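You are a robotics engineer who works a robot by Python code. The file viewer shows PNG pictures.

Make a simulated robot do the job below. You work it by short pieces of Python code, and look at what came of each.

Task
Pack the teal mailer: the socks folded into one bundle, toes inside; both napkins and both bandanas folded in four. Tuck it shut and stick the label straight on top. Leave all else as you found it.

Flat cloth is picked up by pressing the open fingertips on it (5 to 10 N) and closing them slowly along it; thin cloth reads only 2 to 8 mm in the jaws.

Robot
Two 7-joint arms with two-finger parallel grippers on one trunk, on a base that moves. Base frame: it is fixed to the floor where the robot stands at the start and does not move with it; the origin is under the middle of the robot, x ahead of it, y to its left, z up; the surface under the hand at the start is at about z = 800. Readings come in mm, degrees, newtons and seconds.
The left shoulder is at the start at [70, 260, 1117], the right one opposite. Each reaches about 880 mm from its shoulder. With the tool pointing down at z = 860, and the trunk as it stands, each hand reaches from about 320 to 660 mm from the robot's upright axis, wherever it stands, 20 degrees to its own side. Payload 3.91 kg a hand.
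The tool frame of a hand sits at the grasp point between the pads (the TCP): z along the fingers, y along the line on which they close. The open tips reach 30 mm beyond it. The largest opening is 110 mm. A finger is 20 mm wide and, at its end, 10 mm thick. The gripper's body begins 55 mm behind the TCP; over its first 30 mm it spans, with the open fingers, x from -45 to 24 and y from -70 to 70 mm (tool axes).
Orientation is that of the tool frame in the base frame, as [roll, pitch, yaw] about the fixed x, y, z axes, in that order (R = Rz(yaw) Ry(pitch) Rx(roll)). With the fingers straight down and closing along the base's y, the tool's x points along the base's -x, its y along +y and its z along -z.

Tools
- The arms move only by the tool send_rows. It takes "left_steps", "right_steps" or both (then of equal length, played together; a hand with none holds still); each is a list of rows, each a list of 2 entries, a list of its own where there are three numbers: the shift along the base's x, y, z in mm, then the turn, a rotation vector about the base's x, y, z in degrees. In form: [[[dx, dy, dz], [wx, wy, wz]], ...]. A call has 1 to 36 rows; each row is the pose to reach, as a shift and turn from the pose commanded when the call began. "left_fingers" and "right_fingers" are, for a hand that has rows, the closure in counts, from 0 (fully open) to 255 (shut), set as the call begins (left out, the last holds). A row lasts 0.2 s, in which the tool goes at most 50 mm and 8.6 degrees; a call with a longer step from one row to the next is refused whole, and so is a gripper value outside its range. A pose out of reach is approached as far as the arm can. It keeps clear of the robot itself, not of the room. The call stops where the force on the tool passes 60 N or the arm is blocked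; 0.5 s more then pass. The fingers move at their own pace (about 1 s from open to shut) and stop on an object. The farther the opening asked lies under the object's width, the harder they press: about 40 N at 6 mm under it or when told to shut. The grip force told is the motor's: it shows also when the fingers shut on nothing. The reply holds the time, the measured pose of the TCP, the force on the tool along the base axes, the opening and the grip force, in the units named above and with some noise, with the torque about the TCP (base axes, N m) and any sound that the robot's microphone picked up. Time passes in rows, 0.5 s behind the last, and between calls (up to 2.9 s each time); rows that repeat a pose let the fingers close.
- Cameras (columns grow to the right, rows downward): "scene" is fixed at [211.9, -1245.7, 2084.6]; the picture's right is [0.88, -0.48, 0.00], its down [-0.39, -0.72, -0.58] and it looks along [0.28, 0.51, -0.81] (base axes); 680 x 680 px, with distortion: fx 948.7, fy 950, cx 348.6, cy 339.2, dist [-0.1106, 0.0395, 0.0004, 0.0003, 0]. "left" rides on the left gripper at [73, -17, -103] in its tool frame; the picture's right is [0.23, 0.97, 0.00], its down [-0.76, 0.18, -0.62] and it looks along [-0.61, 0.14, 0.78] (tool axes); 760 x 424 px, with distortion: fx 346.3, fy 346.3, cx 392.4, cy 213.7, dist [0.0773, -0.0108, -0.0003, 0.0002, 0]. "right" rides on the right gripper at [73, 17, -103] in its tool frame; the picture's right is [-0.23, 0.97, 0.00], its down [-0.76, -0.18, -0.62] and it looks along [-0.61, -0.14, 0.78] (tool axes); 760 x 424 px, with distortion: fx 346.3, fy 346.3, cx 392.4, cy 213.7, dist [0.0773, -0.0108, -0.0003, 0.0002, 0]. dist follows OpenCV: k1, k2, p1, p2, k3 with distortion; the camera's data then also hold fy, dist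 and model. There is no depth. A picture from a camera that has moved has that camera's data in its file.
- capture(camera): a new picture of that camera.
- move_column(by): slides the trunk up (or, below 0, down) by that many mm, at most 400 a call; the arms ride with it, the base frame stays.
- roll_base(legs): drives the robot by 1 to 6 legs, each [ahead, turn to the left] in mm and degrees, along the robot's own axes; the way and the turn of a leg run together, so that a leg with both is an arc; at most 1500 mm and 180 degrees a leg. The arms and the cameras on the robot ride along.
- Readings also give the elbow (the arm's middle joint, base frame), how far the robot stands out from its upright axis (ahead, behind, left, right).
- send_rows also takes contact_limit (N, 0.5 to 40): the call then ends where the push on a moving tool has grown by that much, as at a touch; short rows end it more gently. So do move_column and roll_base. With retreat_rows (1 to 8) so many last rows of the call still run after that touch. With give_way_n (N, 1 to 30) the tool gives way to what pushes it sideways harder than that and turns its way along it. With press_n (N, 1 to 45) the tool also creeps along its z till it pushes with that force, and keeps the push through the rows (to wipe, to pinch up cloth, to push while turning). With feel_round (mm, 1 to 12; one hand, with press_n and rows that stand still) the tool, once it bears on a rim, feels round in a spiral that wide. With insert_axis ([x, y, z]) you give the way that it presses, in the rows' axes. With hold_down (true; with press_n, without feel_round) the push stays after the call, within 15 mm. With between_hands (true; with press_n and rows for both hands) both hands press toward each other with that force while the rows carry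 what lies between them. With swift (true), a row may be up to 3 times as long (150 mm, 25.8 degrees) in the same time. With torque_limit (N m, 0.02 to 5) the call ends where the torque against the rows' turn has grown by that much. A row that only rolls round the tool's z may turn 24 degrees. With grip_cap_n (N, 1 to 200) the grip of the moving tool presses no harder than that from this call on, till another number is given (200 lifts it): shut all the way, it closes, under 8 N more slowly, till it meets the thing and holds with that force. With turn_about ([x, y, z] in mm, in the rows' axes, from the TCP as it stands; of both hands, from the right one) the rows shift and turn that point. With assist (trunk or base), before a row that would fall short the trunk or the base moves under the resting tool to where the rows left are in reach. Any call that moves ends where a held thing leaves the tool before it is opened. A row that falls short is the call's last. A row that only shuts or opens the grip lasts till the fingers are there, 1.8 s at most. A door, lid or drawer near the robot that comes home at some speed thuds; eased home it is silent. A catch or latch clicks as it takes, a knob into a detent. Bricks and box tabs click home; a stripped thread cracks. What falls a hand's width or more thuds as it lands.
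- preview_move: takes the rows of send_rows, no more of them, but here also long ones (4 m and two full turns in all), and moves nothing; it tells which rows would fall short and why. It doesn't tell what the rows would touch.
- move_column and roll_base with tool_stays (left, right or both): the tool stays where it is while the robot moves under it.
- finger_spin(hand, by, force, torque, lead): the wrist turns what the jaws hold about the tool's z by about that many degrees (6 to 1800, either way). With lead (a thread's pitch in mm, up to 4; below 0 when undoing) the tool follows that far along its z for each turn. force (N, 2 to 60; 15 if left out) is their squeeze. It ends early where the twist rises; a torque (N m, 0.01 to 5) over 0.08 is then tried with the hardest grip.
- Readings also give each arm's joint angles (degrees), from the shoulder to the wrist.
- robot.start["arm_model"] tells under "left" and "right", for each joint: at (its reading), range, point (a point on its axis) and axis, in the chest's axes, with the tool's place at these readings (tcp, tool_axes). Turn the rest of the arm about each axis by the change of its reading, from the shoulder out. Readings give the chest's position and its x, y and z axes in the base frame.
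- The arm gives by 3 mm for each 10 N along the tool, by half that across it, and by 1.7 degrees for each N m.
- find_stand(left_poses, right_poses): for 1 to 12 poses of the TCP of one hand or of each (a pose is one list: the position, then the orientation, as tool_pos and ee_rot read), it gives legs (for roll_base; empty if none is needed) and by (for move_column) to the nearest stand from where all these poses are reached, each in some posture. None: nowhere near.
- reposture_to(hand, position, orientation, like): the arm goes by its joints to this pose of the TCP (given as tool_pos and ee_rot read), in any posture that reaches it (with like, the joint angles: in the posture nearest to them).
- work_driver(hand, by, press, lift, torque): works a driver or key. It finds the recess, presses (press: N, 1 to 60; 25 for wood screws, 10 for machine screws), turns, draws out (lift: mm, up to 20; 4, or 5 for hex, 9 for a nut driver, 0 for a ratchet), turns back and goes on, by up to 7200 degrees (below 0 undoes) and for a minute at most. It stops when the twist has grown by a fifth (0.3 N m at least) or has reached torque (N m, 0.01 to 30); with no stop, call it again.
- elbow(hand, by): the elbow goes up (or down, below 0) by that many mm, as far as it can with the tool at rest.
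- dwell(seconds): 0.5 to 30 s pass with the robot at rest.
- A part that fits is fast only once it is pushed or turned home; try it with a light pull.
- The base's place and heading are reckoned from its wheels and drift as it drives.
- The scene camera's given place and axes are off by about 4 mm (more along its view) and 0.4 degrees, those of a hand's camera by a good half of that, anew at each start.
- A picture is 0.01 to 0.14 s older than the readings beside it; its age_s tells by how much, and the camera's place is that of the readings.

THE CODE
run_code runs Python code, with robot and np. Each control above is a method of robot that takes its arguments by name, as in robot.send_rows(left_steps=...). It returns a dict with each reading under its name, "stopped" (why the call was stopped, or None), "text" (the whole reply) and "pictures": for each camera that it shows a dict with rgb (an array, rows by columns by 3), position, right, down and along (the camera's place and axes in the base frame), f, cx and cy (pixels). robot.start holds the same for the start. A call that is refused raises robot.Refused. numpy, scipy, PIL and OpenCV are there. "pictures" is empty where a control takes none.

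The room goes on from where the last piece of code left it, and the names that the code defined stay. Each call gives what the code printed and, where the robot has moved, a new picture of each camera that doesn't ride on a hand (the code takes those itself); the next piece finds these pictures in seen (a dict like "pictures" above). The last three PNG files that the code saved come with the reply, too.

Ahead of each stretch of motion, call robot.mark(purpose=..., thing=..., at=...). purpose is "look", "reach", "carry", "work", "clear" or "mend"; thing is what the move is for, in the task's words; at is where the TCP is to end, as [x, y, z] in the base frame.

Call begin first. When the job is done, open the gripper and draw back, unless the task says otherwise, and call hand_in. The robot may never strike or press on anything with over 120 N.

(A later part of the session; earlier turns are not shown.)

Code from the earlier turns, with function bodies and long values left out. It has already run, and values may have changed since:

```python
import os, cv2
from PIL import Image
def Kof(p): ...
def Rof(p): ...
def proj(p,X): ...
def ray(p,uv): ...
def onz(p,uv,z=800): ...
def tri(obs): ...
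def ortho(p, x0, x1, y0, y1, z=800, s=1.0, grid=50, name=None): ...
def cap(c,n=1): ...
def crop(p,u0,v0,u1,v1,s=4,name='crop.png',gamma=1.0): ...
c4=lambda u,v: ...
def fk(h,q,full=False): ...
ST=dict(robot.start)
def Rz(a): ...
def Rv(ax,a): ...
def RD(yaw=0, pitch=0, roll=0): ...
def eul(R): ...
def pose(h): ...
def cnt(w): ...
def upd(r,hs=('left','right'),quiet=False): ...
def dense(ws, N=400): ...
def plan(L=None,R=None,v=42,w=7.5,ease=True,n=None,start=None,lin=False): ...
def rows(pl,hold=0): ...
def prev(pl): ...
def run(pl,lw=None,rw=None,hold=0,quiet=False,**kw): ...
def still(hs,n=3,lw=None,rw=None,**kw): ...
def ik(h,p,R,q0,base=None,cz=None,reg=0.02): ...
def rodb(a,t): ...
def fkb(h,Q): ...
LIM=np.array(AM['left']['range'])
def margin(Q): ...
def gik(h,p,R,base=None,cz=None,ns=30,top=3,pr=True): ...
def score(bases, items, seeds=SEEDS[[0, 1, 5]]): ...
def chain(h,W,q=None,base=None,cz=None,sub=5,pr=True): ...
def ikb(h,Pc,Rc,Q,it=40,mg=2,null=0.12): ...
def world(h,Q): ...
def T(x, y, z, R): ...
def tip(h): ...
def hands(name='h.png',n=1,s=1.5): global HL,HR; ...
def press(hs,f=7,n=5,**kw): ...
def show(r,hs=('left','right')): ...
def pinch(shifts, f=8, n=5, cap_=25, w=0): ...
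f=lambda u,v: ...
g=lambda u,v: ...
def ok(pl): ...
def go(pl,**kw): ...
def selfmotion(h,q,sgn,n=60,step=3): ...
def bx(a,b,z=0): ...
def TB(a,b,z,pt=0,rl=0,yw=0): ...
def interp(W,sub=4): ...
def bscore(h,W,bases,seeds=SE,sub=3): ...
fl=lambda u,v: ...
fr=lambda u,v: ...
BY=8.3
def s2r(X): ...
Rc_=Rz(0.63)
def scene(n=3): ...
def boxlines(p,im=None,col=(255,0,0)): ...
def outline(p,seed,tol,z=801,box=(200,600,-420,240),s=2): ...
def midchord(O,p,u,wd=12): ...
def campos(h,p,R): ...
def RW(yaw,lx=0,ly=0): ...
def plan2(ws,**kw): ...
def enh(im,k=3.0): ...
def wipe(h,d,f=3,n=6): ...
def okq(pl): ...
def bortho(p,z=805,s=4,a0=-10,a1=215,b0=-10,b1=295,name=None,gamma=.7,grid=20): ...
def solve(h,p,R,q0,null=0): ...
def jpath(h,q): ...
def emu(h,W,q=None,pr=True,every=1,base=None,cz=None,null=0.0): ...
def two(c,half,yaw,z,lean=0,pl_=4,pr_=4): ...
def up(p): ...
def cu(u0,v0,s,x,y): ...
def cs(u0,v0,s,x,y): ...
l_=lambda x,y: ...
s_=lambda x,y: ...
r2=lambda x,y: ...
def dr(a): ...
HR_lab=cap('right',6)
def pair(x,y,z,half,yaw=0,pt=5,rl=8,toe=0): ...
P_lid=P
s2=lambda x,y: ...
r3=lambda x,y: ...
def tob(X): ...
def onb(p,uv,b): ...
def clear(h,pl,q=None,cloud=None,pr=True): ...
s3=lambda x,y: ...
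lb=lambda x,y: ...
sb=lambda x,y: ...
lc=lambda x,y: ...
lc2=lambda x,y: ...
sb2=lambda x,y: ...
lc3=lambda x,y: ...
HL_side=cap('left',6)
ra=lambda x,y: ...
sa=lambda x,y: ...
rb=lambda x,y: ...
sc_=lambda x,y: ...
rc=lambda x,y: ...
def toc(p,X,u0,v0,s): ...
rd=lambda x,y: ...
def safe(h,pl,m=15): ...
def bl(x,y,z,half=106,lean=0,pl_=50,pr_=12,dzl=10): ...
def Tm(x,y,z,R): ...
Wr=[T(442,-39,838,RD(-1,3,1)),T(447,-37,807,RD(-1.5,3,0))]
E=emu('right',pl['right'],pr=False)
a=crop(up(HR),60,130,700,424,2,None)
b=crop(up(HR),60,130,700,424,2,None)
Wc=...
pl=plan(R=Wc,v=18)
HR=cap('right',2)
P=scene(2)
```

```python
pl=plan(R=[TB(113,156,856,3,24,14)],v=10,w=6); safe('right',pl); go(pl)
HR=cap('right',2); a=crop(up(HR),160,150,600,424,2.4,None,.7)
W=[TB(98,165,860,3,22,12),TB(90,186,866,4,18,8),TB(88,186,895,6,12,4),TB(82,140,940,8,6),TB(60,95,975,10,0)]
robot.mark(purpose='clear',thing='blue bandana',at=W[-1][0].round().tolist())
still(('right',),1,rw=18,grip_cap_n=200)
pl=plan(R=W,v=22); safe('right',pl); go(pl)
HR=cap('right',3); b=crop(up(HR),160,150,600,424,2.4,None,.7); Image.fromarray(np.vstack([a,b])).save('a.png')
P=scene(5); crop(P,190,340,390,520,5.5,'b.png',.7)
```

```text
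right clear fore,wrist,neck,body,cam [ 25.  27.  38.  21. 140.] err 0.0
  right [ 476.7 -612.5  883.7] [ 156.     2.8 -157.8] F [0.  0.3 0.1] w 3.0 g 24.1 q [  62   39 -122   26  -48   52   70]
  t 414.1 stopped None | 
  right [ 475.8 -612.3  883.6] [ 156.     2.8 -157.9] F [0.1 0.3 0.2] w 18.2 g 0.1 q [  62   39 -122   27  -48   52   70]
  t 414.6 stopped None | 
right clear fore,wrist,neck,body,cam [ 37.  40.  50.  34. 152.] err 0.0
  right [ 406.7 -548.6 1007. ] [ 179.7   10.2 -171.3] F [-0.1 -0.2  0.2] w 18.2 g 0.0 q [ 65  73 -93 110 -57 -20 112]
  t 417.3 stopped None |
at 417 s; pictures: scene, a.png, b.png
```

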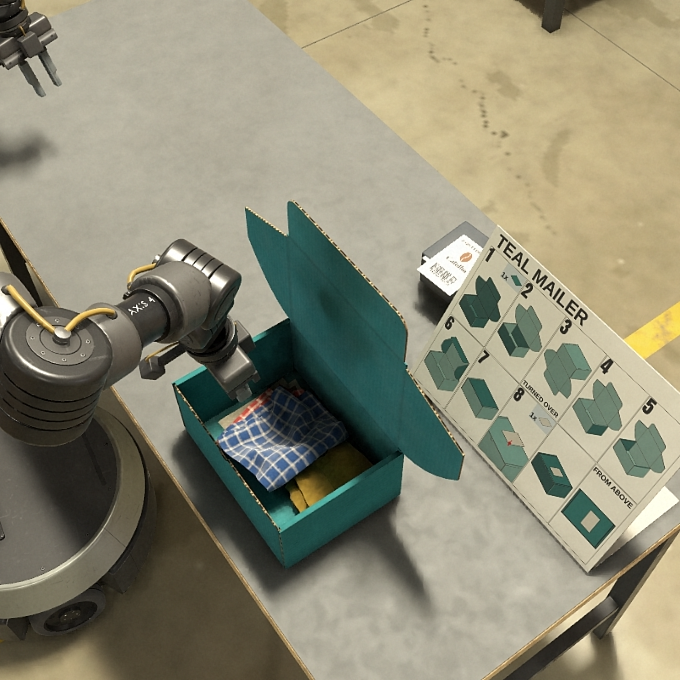

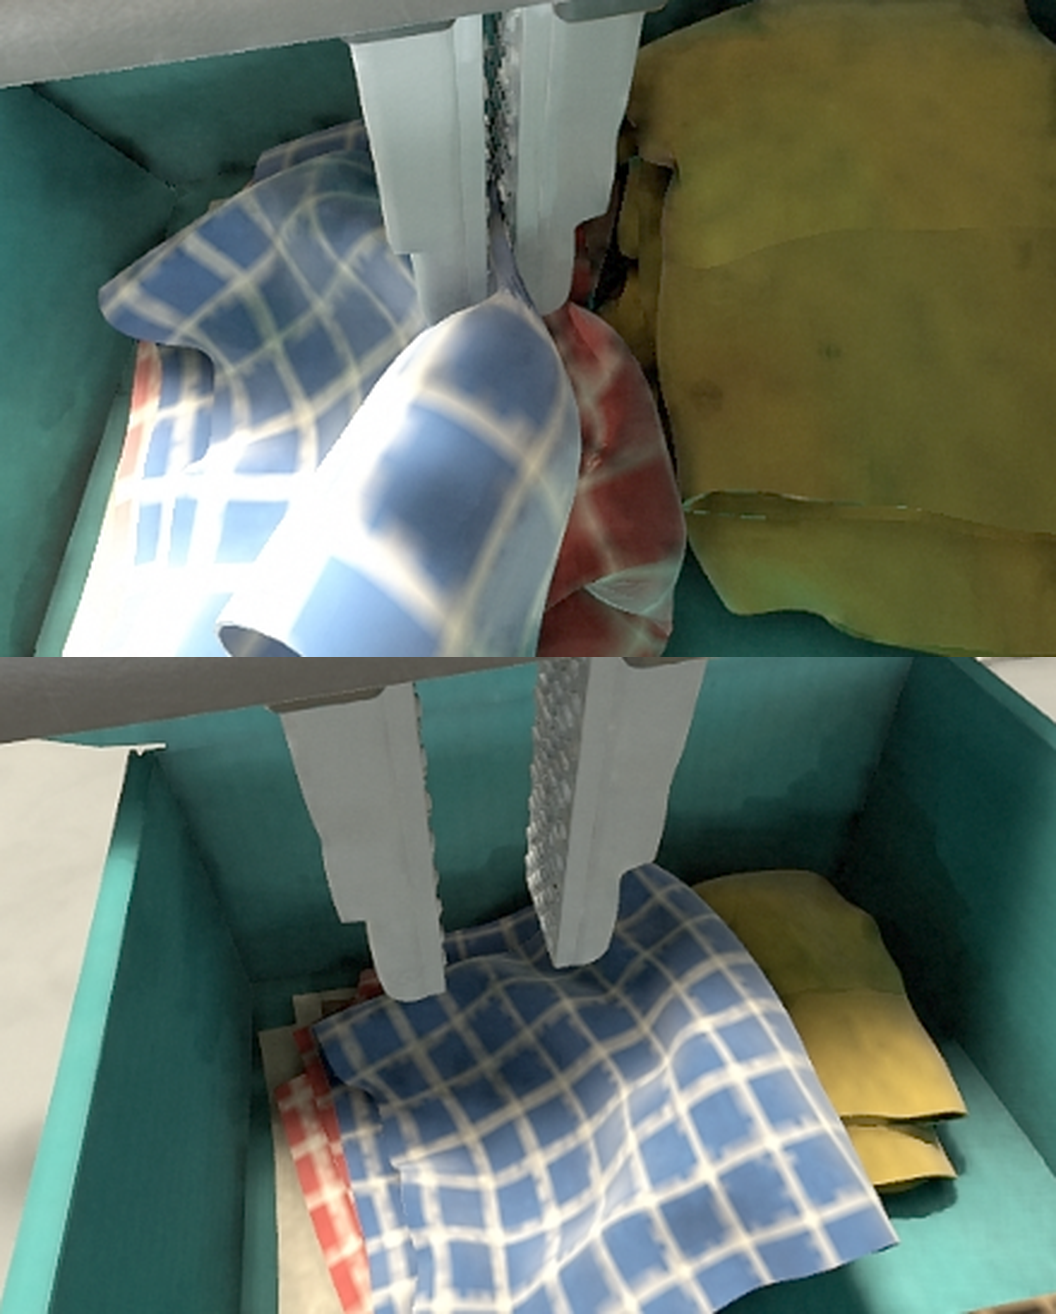

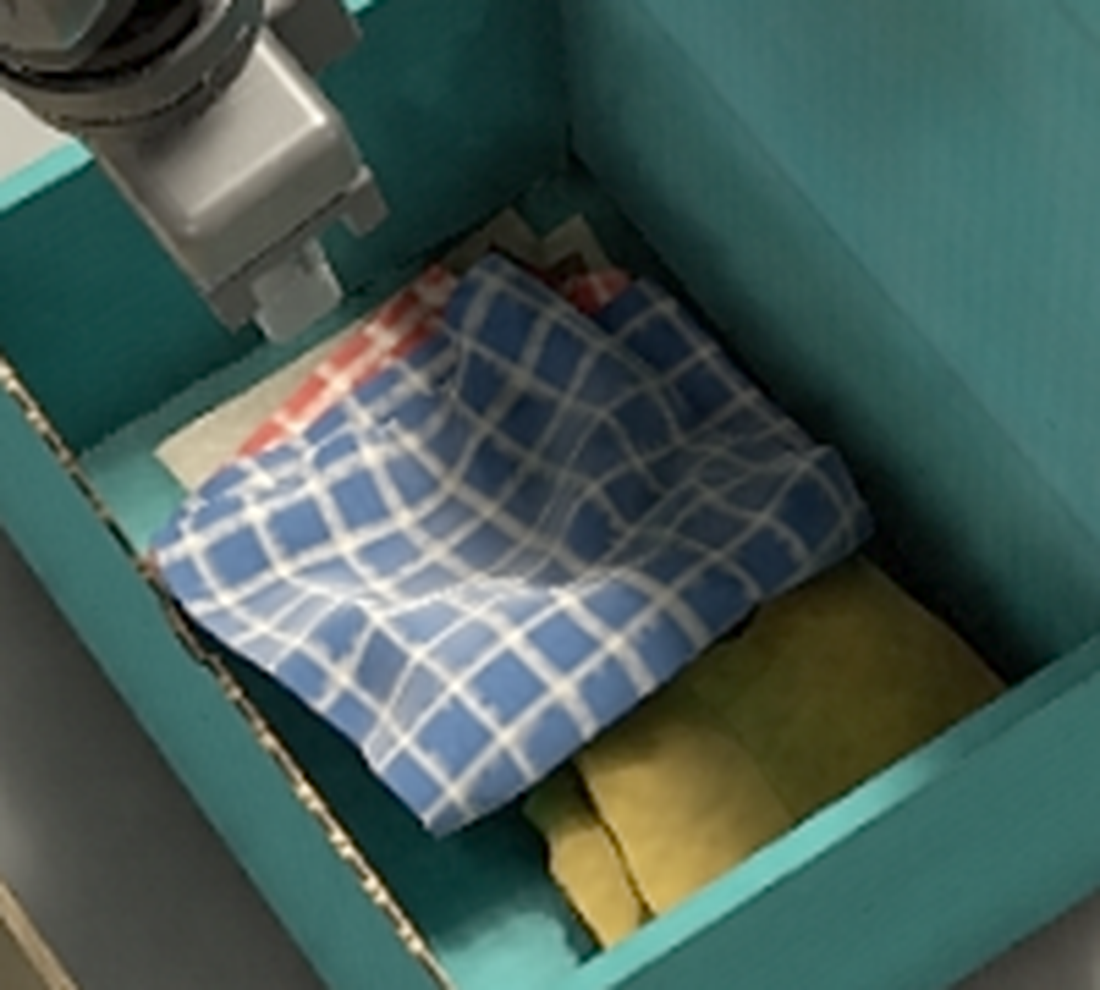

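```python
P=scene(10); crop(P,415,325,625,560,5.5,'a.png',.9)
crop(up(HL_side),450,195,630,424,5.5,'b.png',.75)
print(Rc_)
```

```text
[[ 1. -0.  0.]
 [ 0.  1.  0.]
 [ 0.  0.  1.]]
at 417 s; pictures: a.png, b.png
```

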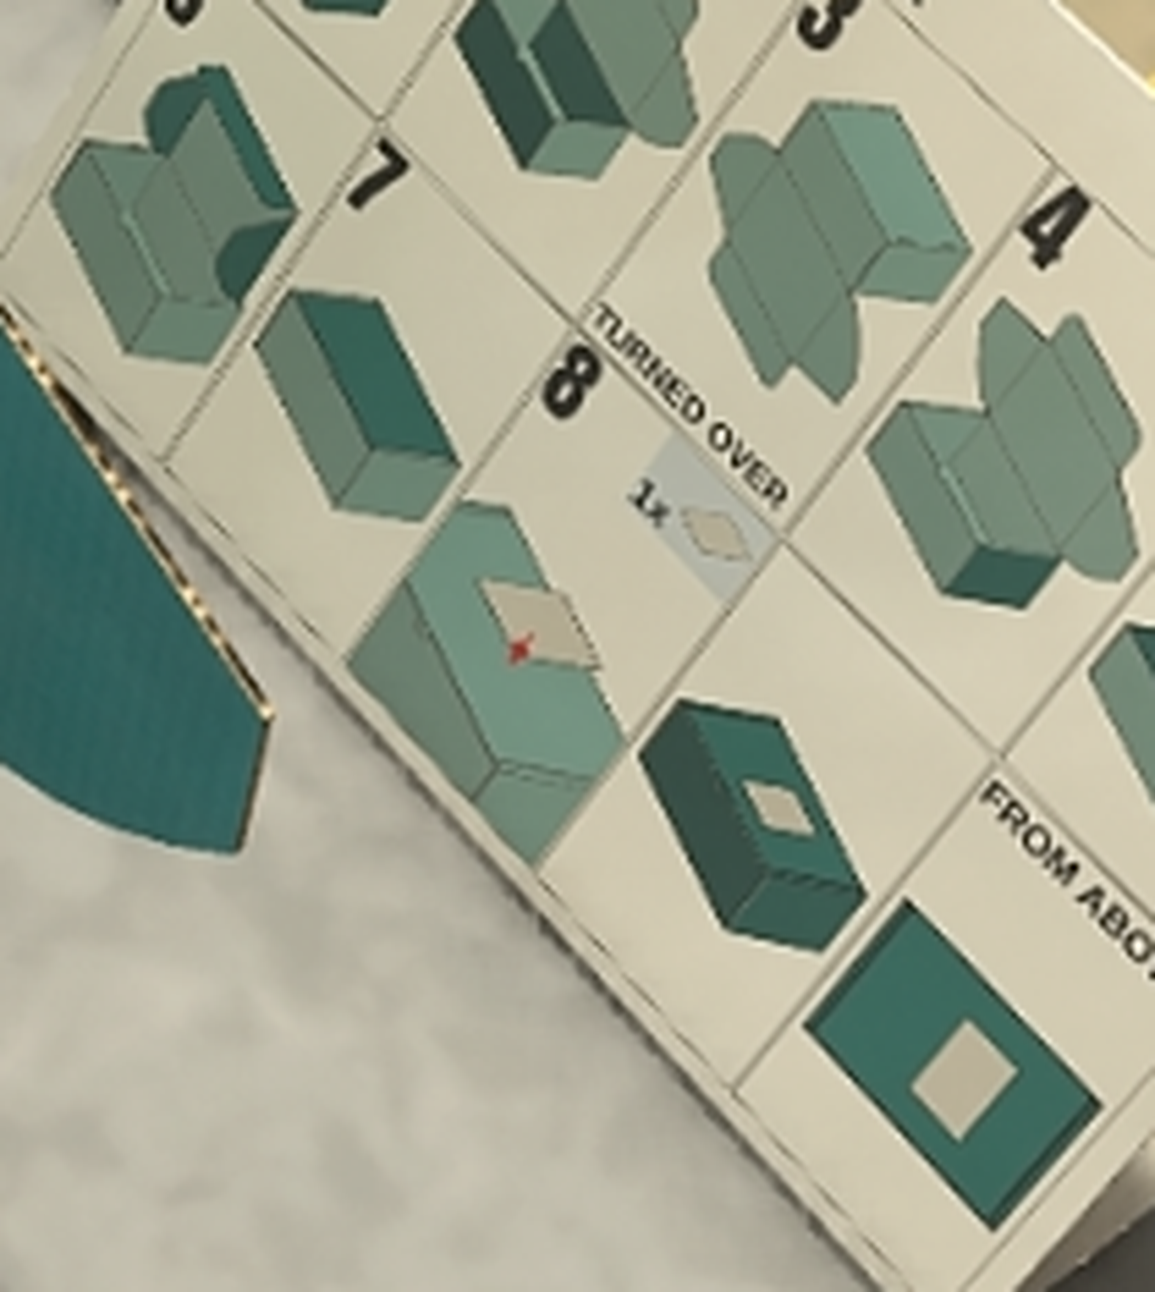

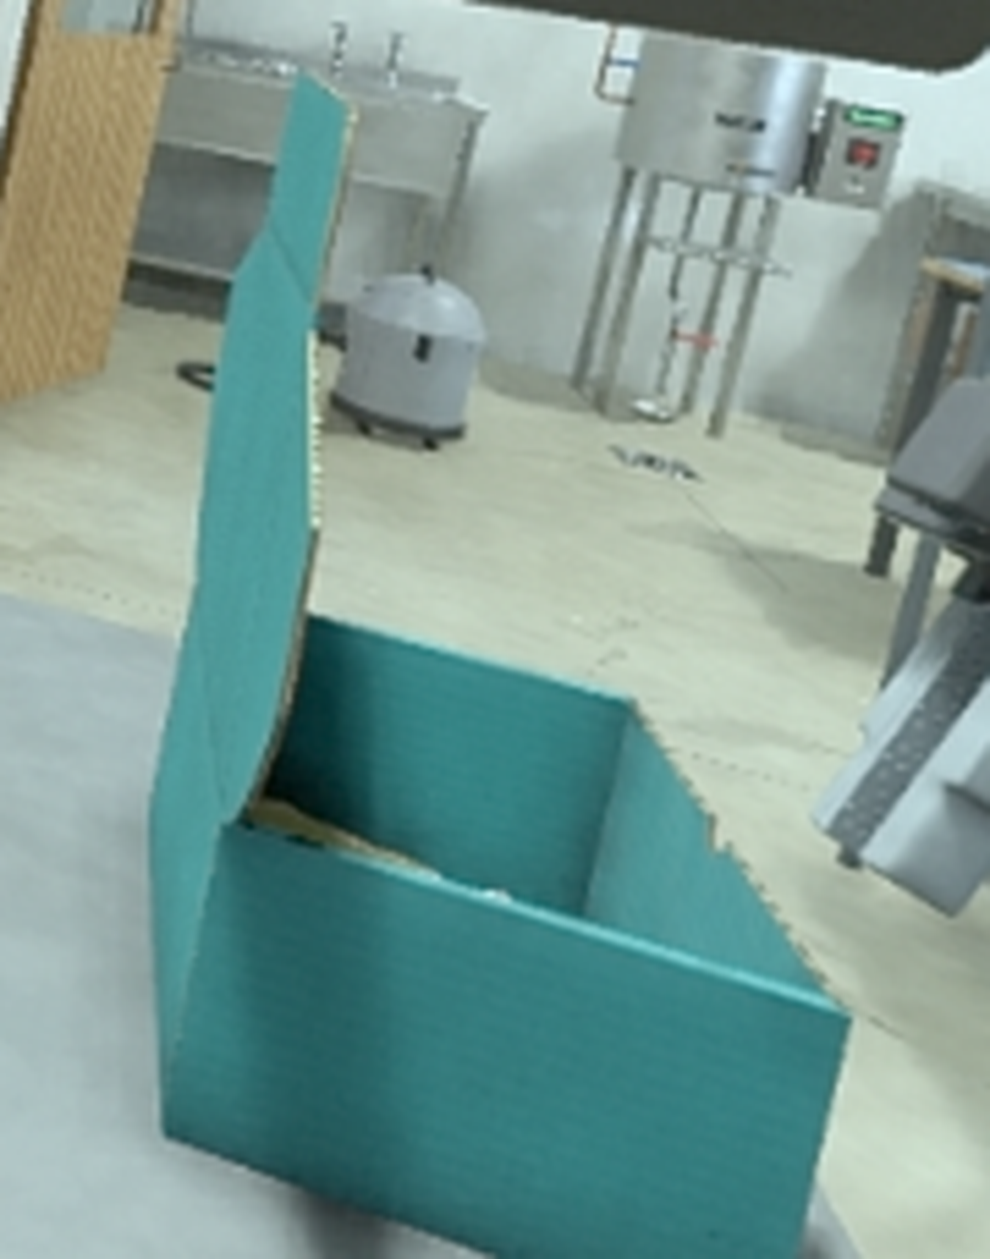

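```python
ls=lambda x,y:cu(450,195,5.5,x,y)
for nm,a,b in (('creaseL',(245,195),(314,322)),('creaseR',(737,728),(268,228)),('tuckL',(250,48),(350,105)),('tuckR',(742,565),(301,70)),('wingL top',(66,74),(316,528)),('hingeL',(255,545),(228,822)),('wingR top',(985,1110),(233,285))):
    X_,r_=tri([(P_lid,s2(*a)),(HL_side,ls(*b))]); print(nm,tob(X_),r_)
for nm,a,b in (('FL',(173.5,383.5),(850,1018)),('FR',(279,530),(636,700))):
    X_,r_=tri([(P,np.array(a)),(HL_side,ls(*b))]); print(nm,tob(X_),r_)
for nm,xy in (('wingR top',(985,1110)),('wingR low',(962,1217)),('wingR mid',(850,1195)),('wingR',(770,1150)),('wingL mid',(160,375)),('wingL',(215,490))):
    d=ray(P_lid,s2(*xy))[0]; o=tob(P_lid['position']); dd=tob(P_lid['position']+d)-o
    print(nm,[ (o+dd*(a-o[0])/dd[0]).round() for a in (200,206,212)])
crop(P,160,360,420,580,5,'a.png',.7)
```

```text
creaseL [ 210.1   10.2 1124.7] [array([ 1.4, -0.7]), array([-1. , -0.6])]
creaseR [ 207.1  266.2 1124.6] [array([-0.5,  0.4]), array([0.2, 0.1])]
tuckL [ 210.4   23.8 1205.9] [array([ 3.1, -2. ]), array([-2.2, -1.2])]
tuckR [ 206.7  265.2 1205.2] [array([ 0.7, -0.5]), array([-0.4, -0.2])]
wingL top [ 212.7 -107.8 1079.2] [array([ 1.6, -0.7]), array([-1.5, -0.8])]
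hingeL [205.5   2.6 930.3] [array([0.1, 0. ]), array([-0.1, -0. ])]
wingR top [ 205.6  387.  1073.4] [array([-1. ,  0.7]), array([0.4, 0.2])]
FL [  3.6  -1.5 929.9] [array([ 0.3, -0. ]), array([-0.4, -0.1])]
FR [ -0.6 279.9 931.9] [array([-0.1,  0. ]), array([0., 0.])]
wingR top [array([ 200.,  393., 1090.]), array([ 206.,  388., 1076.]), array([ 212.,  383., 1062.])]
wingR low [array([ 200.,  393., 1024.]), array([ 206.,  388., 1009.]), array([212., 383., 994.])]
wingR mid [array([200., 346., 966.]), array([206., 341., 950.]), array([212., 335., 935.])]
wingR [array([200., 308., 938.]), array([206., 302., 922.]), array([212., 296., 906.])]
wingL mid [array([200., -45., 984.]), array([206., -56., 969.]), array([212., -67., 953.])]
wingL [array([200., -13., 950.]), array([206., -24., 934.]), array([212., -35., 919.])]
at 417 s; pictures: a.png
```

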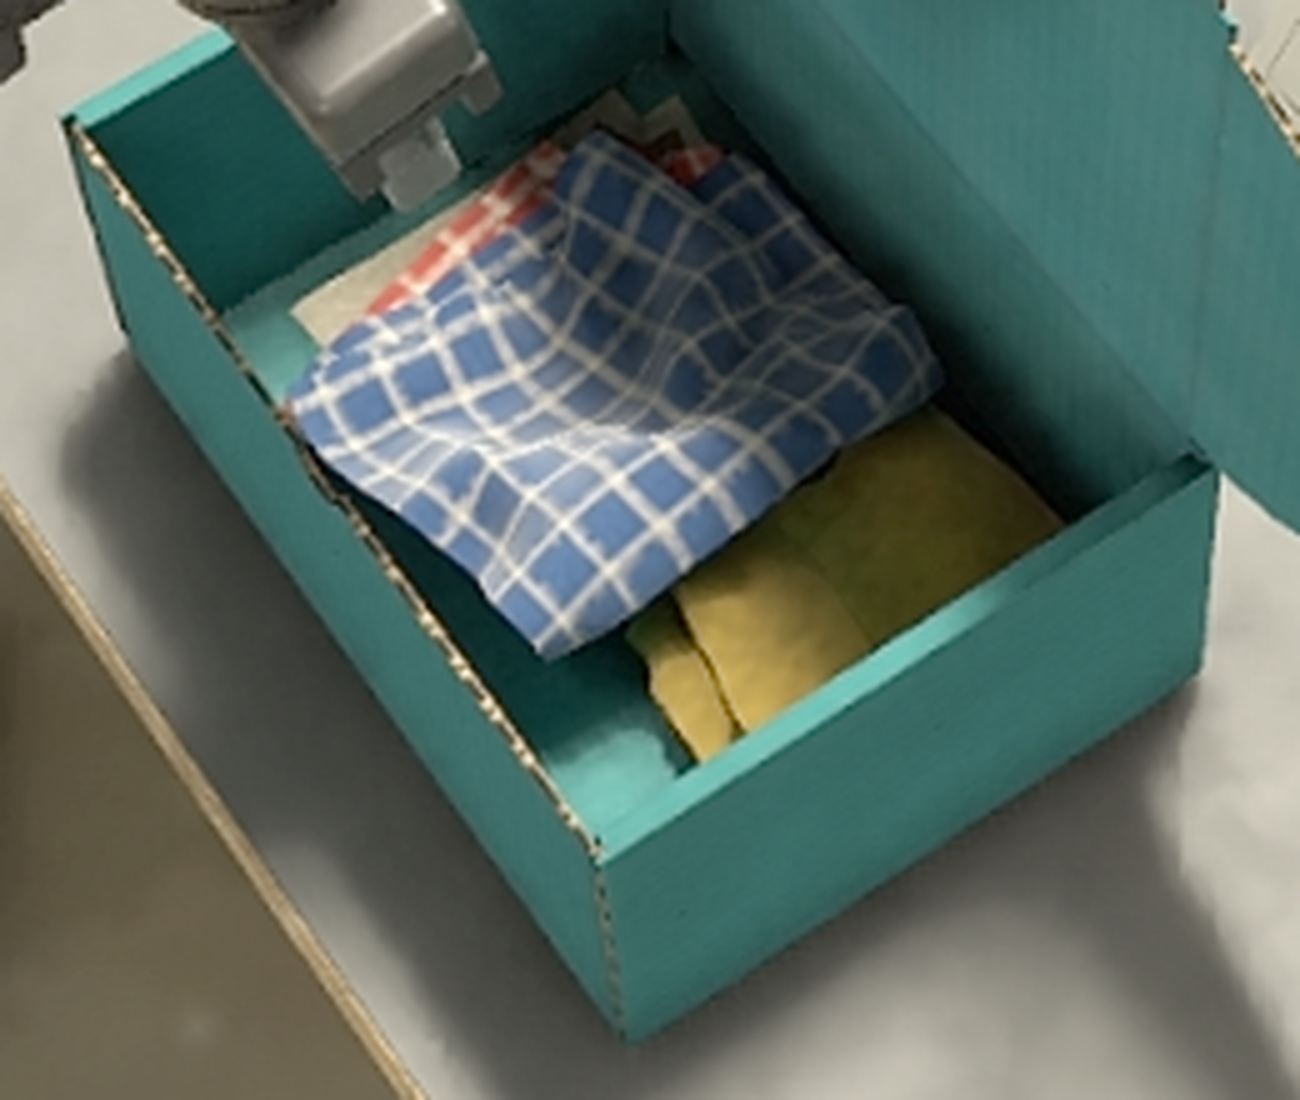

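```python
crop(P,405,210,505,330,9,'a.png',.9); crop(up(HR_lab),440,135,600,255,8,'b.png',.9)
```

```text
at 417 s; pictures: a.png, b.png
```

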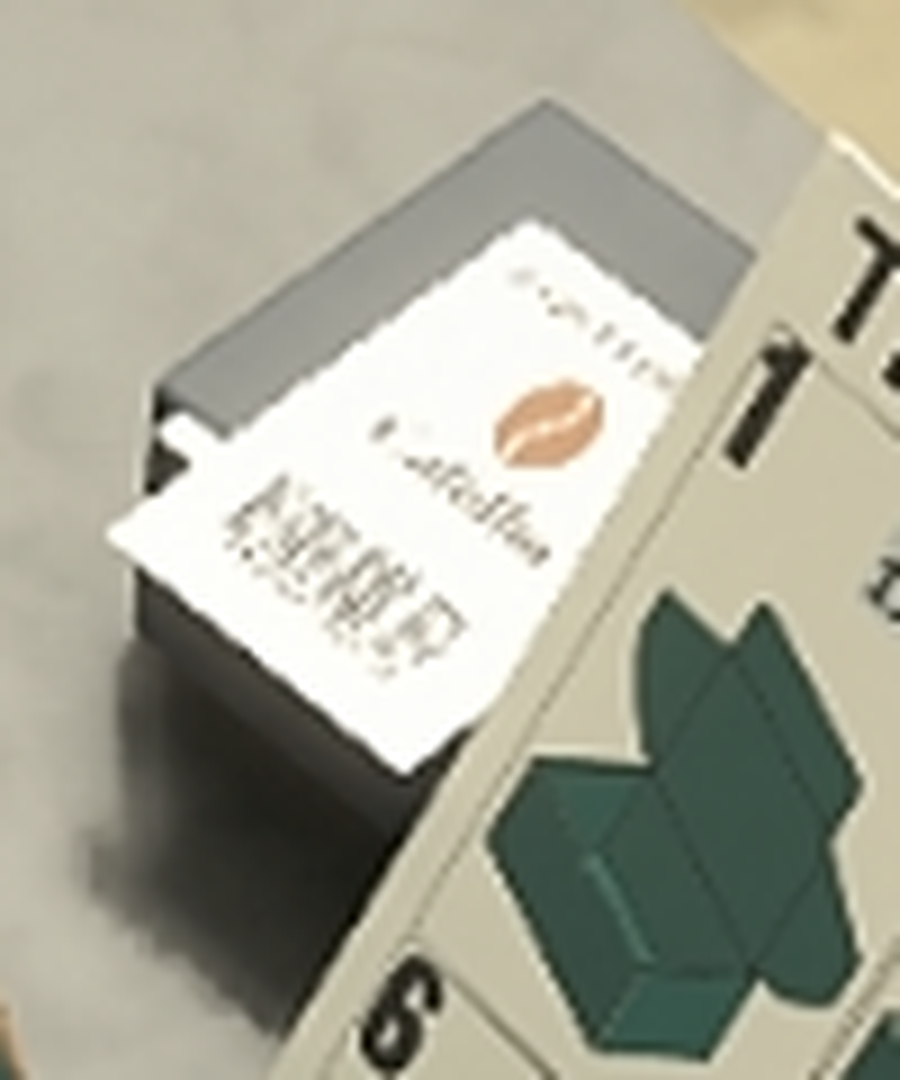

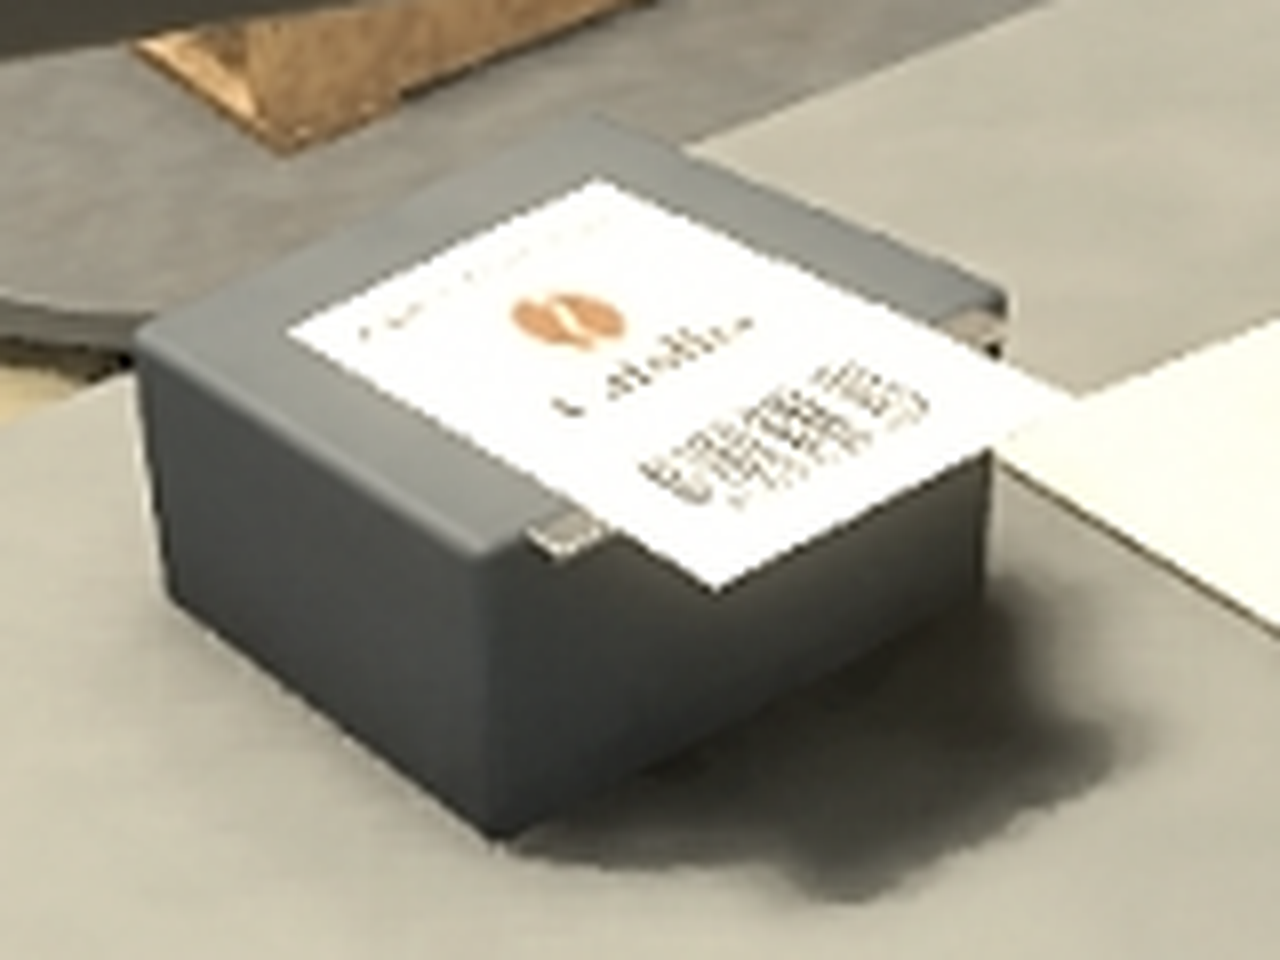

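```python
sl_=lambda x,y:cs(405,210,9,x,y); rl_=lambda x,y:cu(440,135,8,x,y)
LAB={}
for nm,a,b in (('NL',(104,535),(718,594)),('NR',(403,775),(1080,402)),('FL',(530,218),(284,331)),('dNL',(158,385),(482,555)),('dFL',(547,98),(138,330)),('dNLb',(140,640),(495,840)),('bar',(160,435),(555,560))):
    X_,r_=tri([(P,sl_(*a)),(HR_lab,rl_(*b))]); LAB[nm]=X_; print(nm,X_,tob(X_),r_)
print(np.linalg.norm(LAB['NL']-LAB['NR']),np.linalg.norm(LAB['NL']-LAB['FL']),np.degrees(np.arctan2(*(LAB['FL']-LAB['NL'])[1::-1])))
print('card',tob(onz(P,[[413,375],[588,575],[680,490]],800)))
print(tri([(P,np.array([497.,225])),(HL_side,fl(617,352))]))
```

```text
NL [ 784.8 -403.1  877.7] [450.1   5.8 877.7] [array([-0.3,  0.6]), array([0.6, 0.6])]
NR [ 804.  -476.8  878.3] [458.4  81.6 878.3] [array([-0.3,  0.6]), array([0.5, 0.5])]
FL [ 894.8 -374.6  879.7] [563.1  -6.5 879.7] [array([-0.2,  0.5]), array([0.3, 0.3])]
dNL [ 812.5 -376.   877.3] [481.4 -17.  877.3] [array([-0.2,  0.4]), array([0.3, 0.4])]
dFL [ 913.6 -350.4  879. ] [585.2 -27.8 879. ] [array([-0.3,  0.9]), array([0.7, 0.6])]
dNLb [ 814.  -376.8  804.2] [482.8 -15.9 804.2] [array([ 0.2, -0.3]), array([-0.3, -0.3])]
bar [ 806.9 -386.2  876.3] [474.4  -7.7 876.3] [array([-0.3,  0.6]), array([0.5, 0.5])]
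76.19317505914582 113.70824410060077 14.52093527609831
card [[352.2 128.8 800. ]
 [342.3 545.5 800. ]
 [550.1 532.4 800. ]]
(array([ 799.8, -552.1, 1104.5]), [array([-8.4,  9.1]), array([4.4, 4.6])])
at 417 s; pictures: none, as the robot has not moved
```

```python
HA,HZ,LL=203.,930.,196.
def Bm(): return Rz(BY)            # box axes: x=a, y=-b, z
def bp(a,b,z): return bx(a,b,z)
def rot_about(pose_,c,axis,ang):
    Rm=Rv(np.array(axis,float)/np.linalg.norm(axis),ang); return (c+Rm@(pose_[0]-c),Rm@pose_[1])
def tuckpose(psi,b=170,d=25,a=208,zc=1125):
    p=Tm(*bp(a,b,zc+d),RD(BY+90)); return rot_about(p,bp(a,b,zc),Bm()[:,1],-psi)
def wingpose(h,phi,tilt=0,r=78,s=140,pt=35,a=207,bl_=11,br_=268,back=0):
    sg=1 if h=='right' else -1; b0=br_ if sg>0 else bl_
    R=RD(BY+sg*90,pt); p=Tm(*bp(a,b0+sg*r,HZ+s),R); p=(p[0]-back*R[:,2],R)
    p=rot_about(p,bp(a,b0,0),[0,0,1],-sg*phi)
    return rot_about(p,bp(HA,0,HZ),Bm()[:,1],-tilt)
def vpose(lam,phi,depth,b=175):
    c=np.array([HA-LL*np.cos(np.radians(lam)),HZ+LL*np.sin(np.radians(lam))]); g=-(lam+phi/2)
    t=c+depth*dr(g); return Tm(*bp(t[0],b,t[1]),Rv(Bm()[:,1],-(90+g))@RD(BY+90))
def labpose(lean,back=0,up_=0):
    R=Rv(Rz(14.5)[:,1],-lean)@RD(14.5-90); c=(LAB['NL']+LAB['NR'])/2+17*np.r_[dr(14.5),0]; p=Tm(*c,R); return (p[0]-back*R[:,2]+[0,0,up_],R)
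def putpose(lean,up_=0): return Tm(*bp(60,140,940+up_),Rv(Bm()[:,1],-lean)@RD(BY-90))
SR=[tuckpose(0,d=105),tuckpose(0)]+[tuckpose(x) for x in (25,50,75,100,112)]+[tuckpose(105,d=100),wingpose('right',0,back=70)]+[wingpose('right',x) for x in (0,30,60,95)]+[wingpose('right',95,x) for x in (22,45)]+[wingpose('right',95,45,back=60),vpose(45,100,-40),vpose(45,90,35),vpose(30,76,35),vpose(17,76,35)]
SL=[wingpose('left',0,back=170),wingpose('left',0,back=70)]+[wingpose('left',x) for x in (0,30,60,95)]+[wingpose('left',95,x) for x in (22,45)]+[wingpose('left',95,45,back=70),labpose(55,150,120),labpose(55,40),labpose(55),labpose(55,100,120),putpose(65,100),putpose(65)]
for a0 in (-320,-270,-220):
  for b0 in (90,140):
    for cz in (1425,):
        c=bx(a0,b0); base=(c[0],c[1],BY); o=[]
        for h,S_,q0 in (('right',SR,[100,7,-116,94,-52,10,88]),('left',SL,[68,54,-78,98,-51,23,46])):
            qq=emu(h,[S_[0]]*4,q=q0,pr=False,base=base,cz=cz)[-1,:7]
            E=emu(h,interp(S_,5),q=qq,pr=False,base=base,cz=cz); o.append(E[::5,7].round().astype(int).tolist())
        print(a0,b0,cz,o)
```

```text
-320 90 1425 [[0, 0, 0, 0, 71, 150, 186, 199, 218, 203, 132, 134, 57, 0, 65, 96, 0, 0, 0, 15], [0, 0, 0, 0, 0, 78, 25, 59, 96, 0, 0, 42, 0, 44, 0]]
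-320 140 1425 [[0, 0, 0, 0, 73, 143, 82, 105, 0, 0, 0, 0, 69, 4, 63, 94, 109, 80, 0, 0], [0, 0, 0, 0, 0, 69, 4, 63, 100, 0, 0, 23, 0, 57, 0]]
-270 90 1425 [[0, 0, 0, 20, 98, 176, 214, 226, 201, 181, 114, 0, 59, 7, 98, 119, 99, 55, 0, 0], [0, 0, 0, 0, 0, 89, 32, 84, 120, 0, 0, 0, 0, 108, 26]]
-270 140 1425 [[0, 0, 0, 18, 97, 168, 214, 227, 184, 167, 110, 0, 75, 42, 88, 118, 97, 63, 2, 0], [0, 0, 0, 0, 0, 75, 42, 88, 123, 0, 0, 0, 0, 91, 35]]
-220 90 1425 [[0, 0, 0, 38, 122, 205, 244, 252, 0, 0, 0, 72, 47, 29, 115, 135, 99, 42, 0, 1], [0, 0, 0, 0, 21, 29, 62, 108, 142, 0, 0, 0, 0, 156, 36]]
-220 140 1425 [[0, 0, 0, 41, 122, 194, 224, 251, 0, 0, 0, 28, 12, 52, 119, 138, 99, 53, 81, 5], [0, 0, 0, 0, 28, 13, 52, 119, 142, 0, 0, 0, 0, 108, 44]]
at 417 s; pictures: none, as the robot has not moved
```

```python
import inspect
P=scene(4)
Image.fromarray(cv2.resize(P['rgb'],None,fx=1.6,fy=1.6,interpolation=cv2.INTER_CUBIC)).save('s.png')
hands()
print(ST['text'])
```

```text
clock: 417.3
left_tool_pos: [374.7, 262.2, 969.0]
left_ee_rot: [173.6, 15.9, 103.7]
left_contact_force: [-0.1, 0.3, 0.2]
left_ft_torque: [-0.04, 0.01, -0.02]
left_gripper_width: 26.1
left_grip_force: 0.0
left_joint angles: [69.5, 65.3, -113.7, 119.0, -36.3, -23.6, 54.0]
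left_elbow: [245.0, 510.0, 1349.0]
right_tool_pos: [406.7, -548.6, 1007.0]
right_ee_rot: [179.7, 10.2, -171.3]
right_contact_force: [-0.1, -0.2, 0.2]
right_ft_torque: [0.04, -0.01, 0.0]
right_gripper_width: 18.2
right_grip_force: 0.0
right_joint angles: [64.9, 72.8, -92.8, 110.1, -56.9, -19.6, 112.0]
right_elbow: [194.0, -694.0, 1364.0]
right joints allow a turn about the tool's z of: [60.0, -280.0]
trunk travel left (down, up): [-935.0, 5.0]
robot x, y, heading: [1.6, -80.4, -0.6]
stands out: [440.0, 280.0, 670.0, 680.0]
chest position: [2.0, -79.7, 1425.2]
chest axes: [[1.0, -0.0093, 0.0], [0.0093, 1.0, 0.0], [0.0, 0.0, 1.0]]
at 417 s; pictures: s.png, h.png
```

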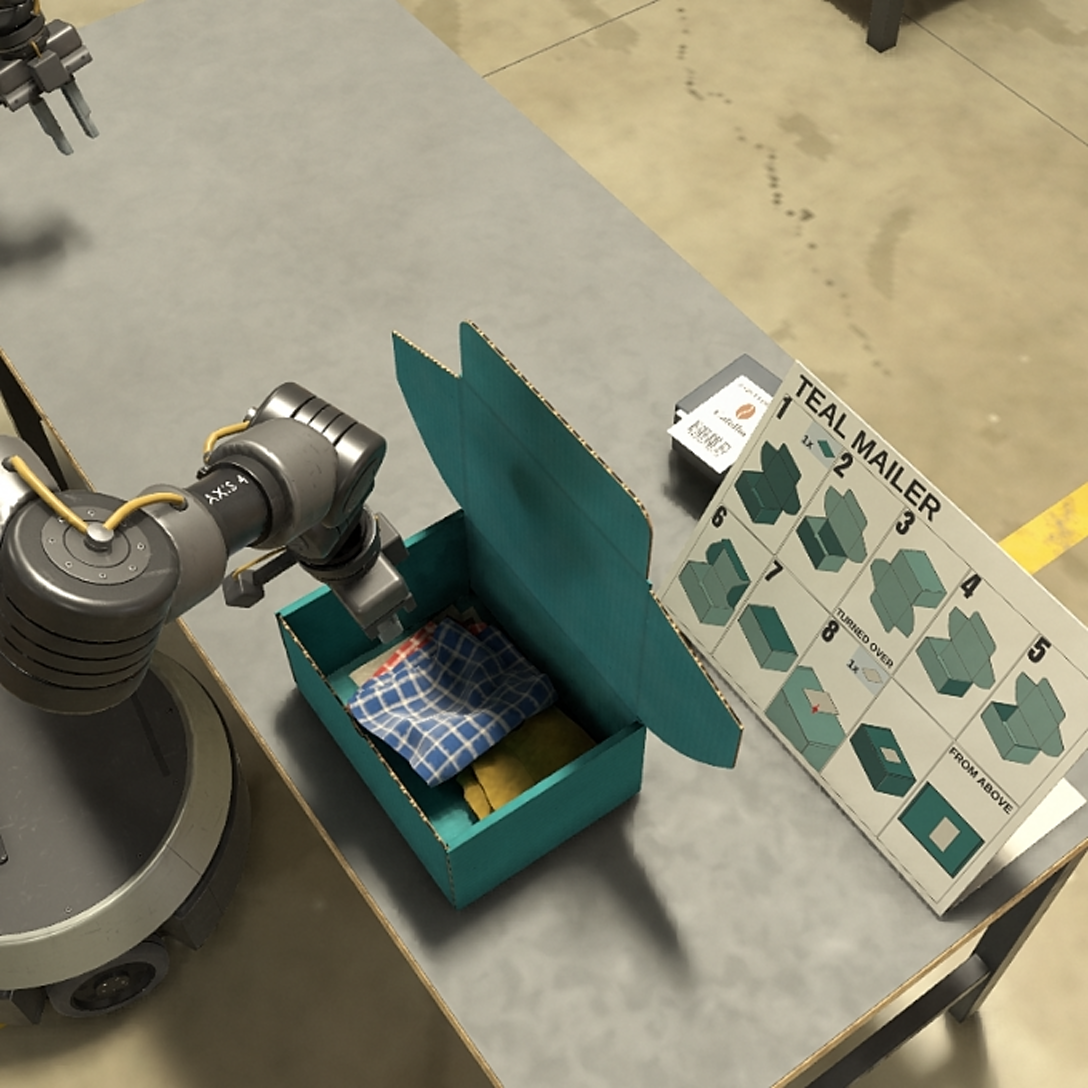

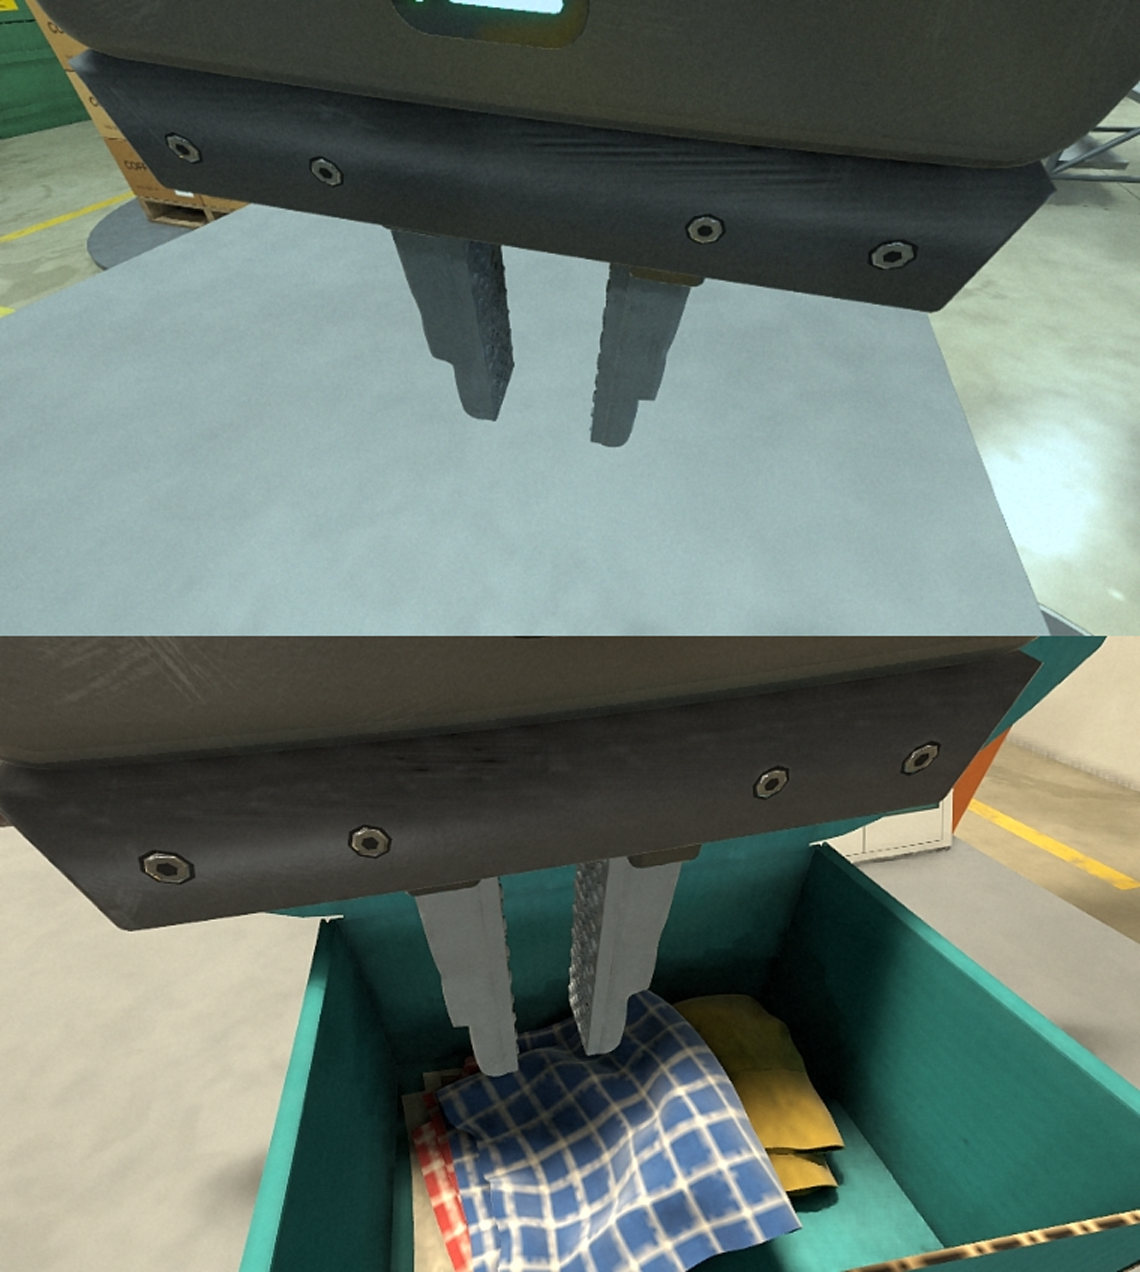

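```python
P=scene(10)
src=np.float32([[497,226],[700,378],[590,572],[412,368]])
dst=np.float32([[0,0],[1400,0],[1400,1100],[0,1100]])
M=cv2.getPerspectiveTransform(src,dst)
Image.fromarray(cv2.warpPerspective(P['rgb'],M,(1400,1100),flags=cv2.INTER_CUBIC)).save('card.png')
crop(P,160,180,480,580,3,'c.png',0.75)
print(robot.start['arm_model']['right'])
print(LIM)
```

```text
{'at': [-26.54, 135.18, 13.77, 110.07, -56.06, 29.86, 135.76], 'range': [[-66.0, 170.0], [-23.0, 147.0], [-147.0, 147.0], [2.0, 144.0], [-84.0, 84.0], [-115.0, 115.0], [-172.0, 172.0]], 'point': [[69.8, -187.5, 0.1], [69.8, -259.9, 0.1], [105.8, -339.9, 72.2], [219.0, -521.3, 231.6], [418.8, -447.1, 134.6], [446.5, -474.1, 67.4], [446.5, -474.2, 12.4]], 'axis': [[0.0, -1.0, 0.0002], [-0.8947, 0.0001, 0.4467], [0.3168, -0.7047, 0.6348], [0.0929, 0.6892, 0.7186], [0.6215, -0.604, 0.4989], [0.6972, 0.7168, -0.0006], [0.0005, -0.0013, -1.0]], 'slides': [False, False, False, False, False, False, False], 'tcp': [446.6, -474.4, -122.6], 'tool_axes': [[-1.0, -0.0006, -0.0005], [-0.0006, 1.0, -0.0013], [0.0005, -0.0013, -1.0]]}
[[ -66.  170.]
 [ -23.  147.]
 [-147.  147.]
 [   2.  144.]
 [ -84.   84.]
 [-115.  115.]
 [-172.  172.]]
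at 417 s; pictures: card.png, c.png
```

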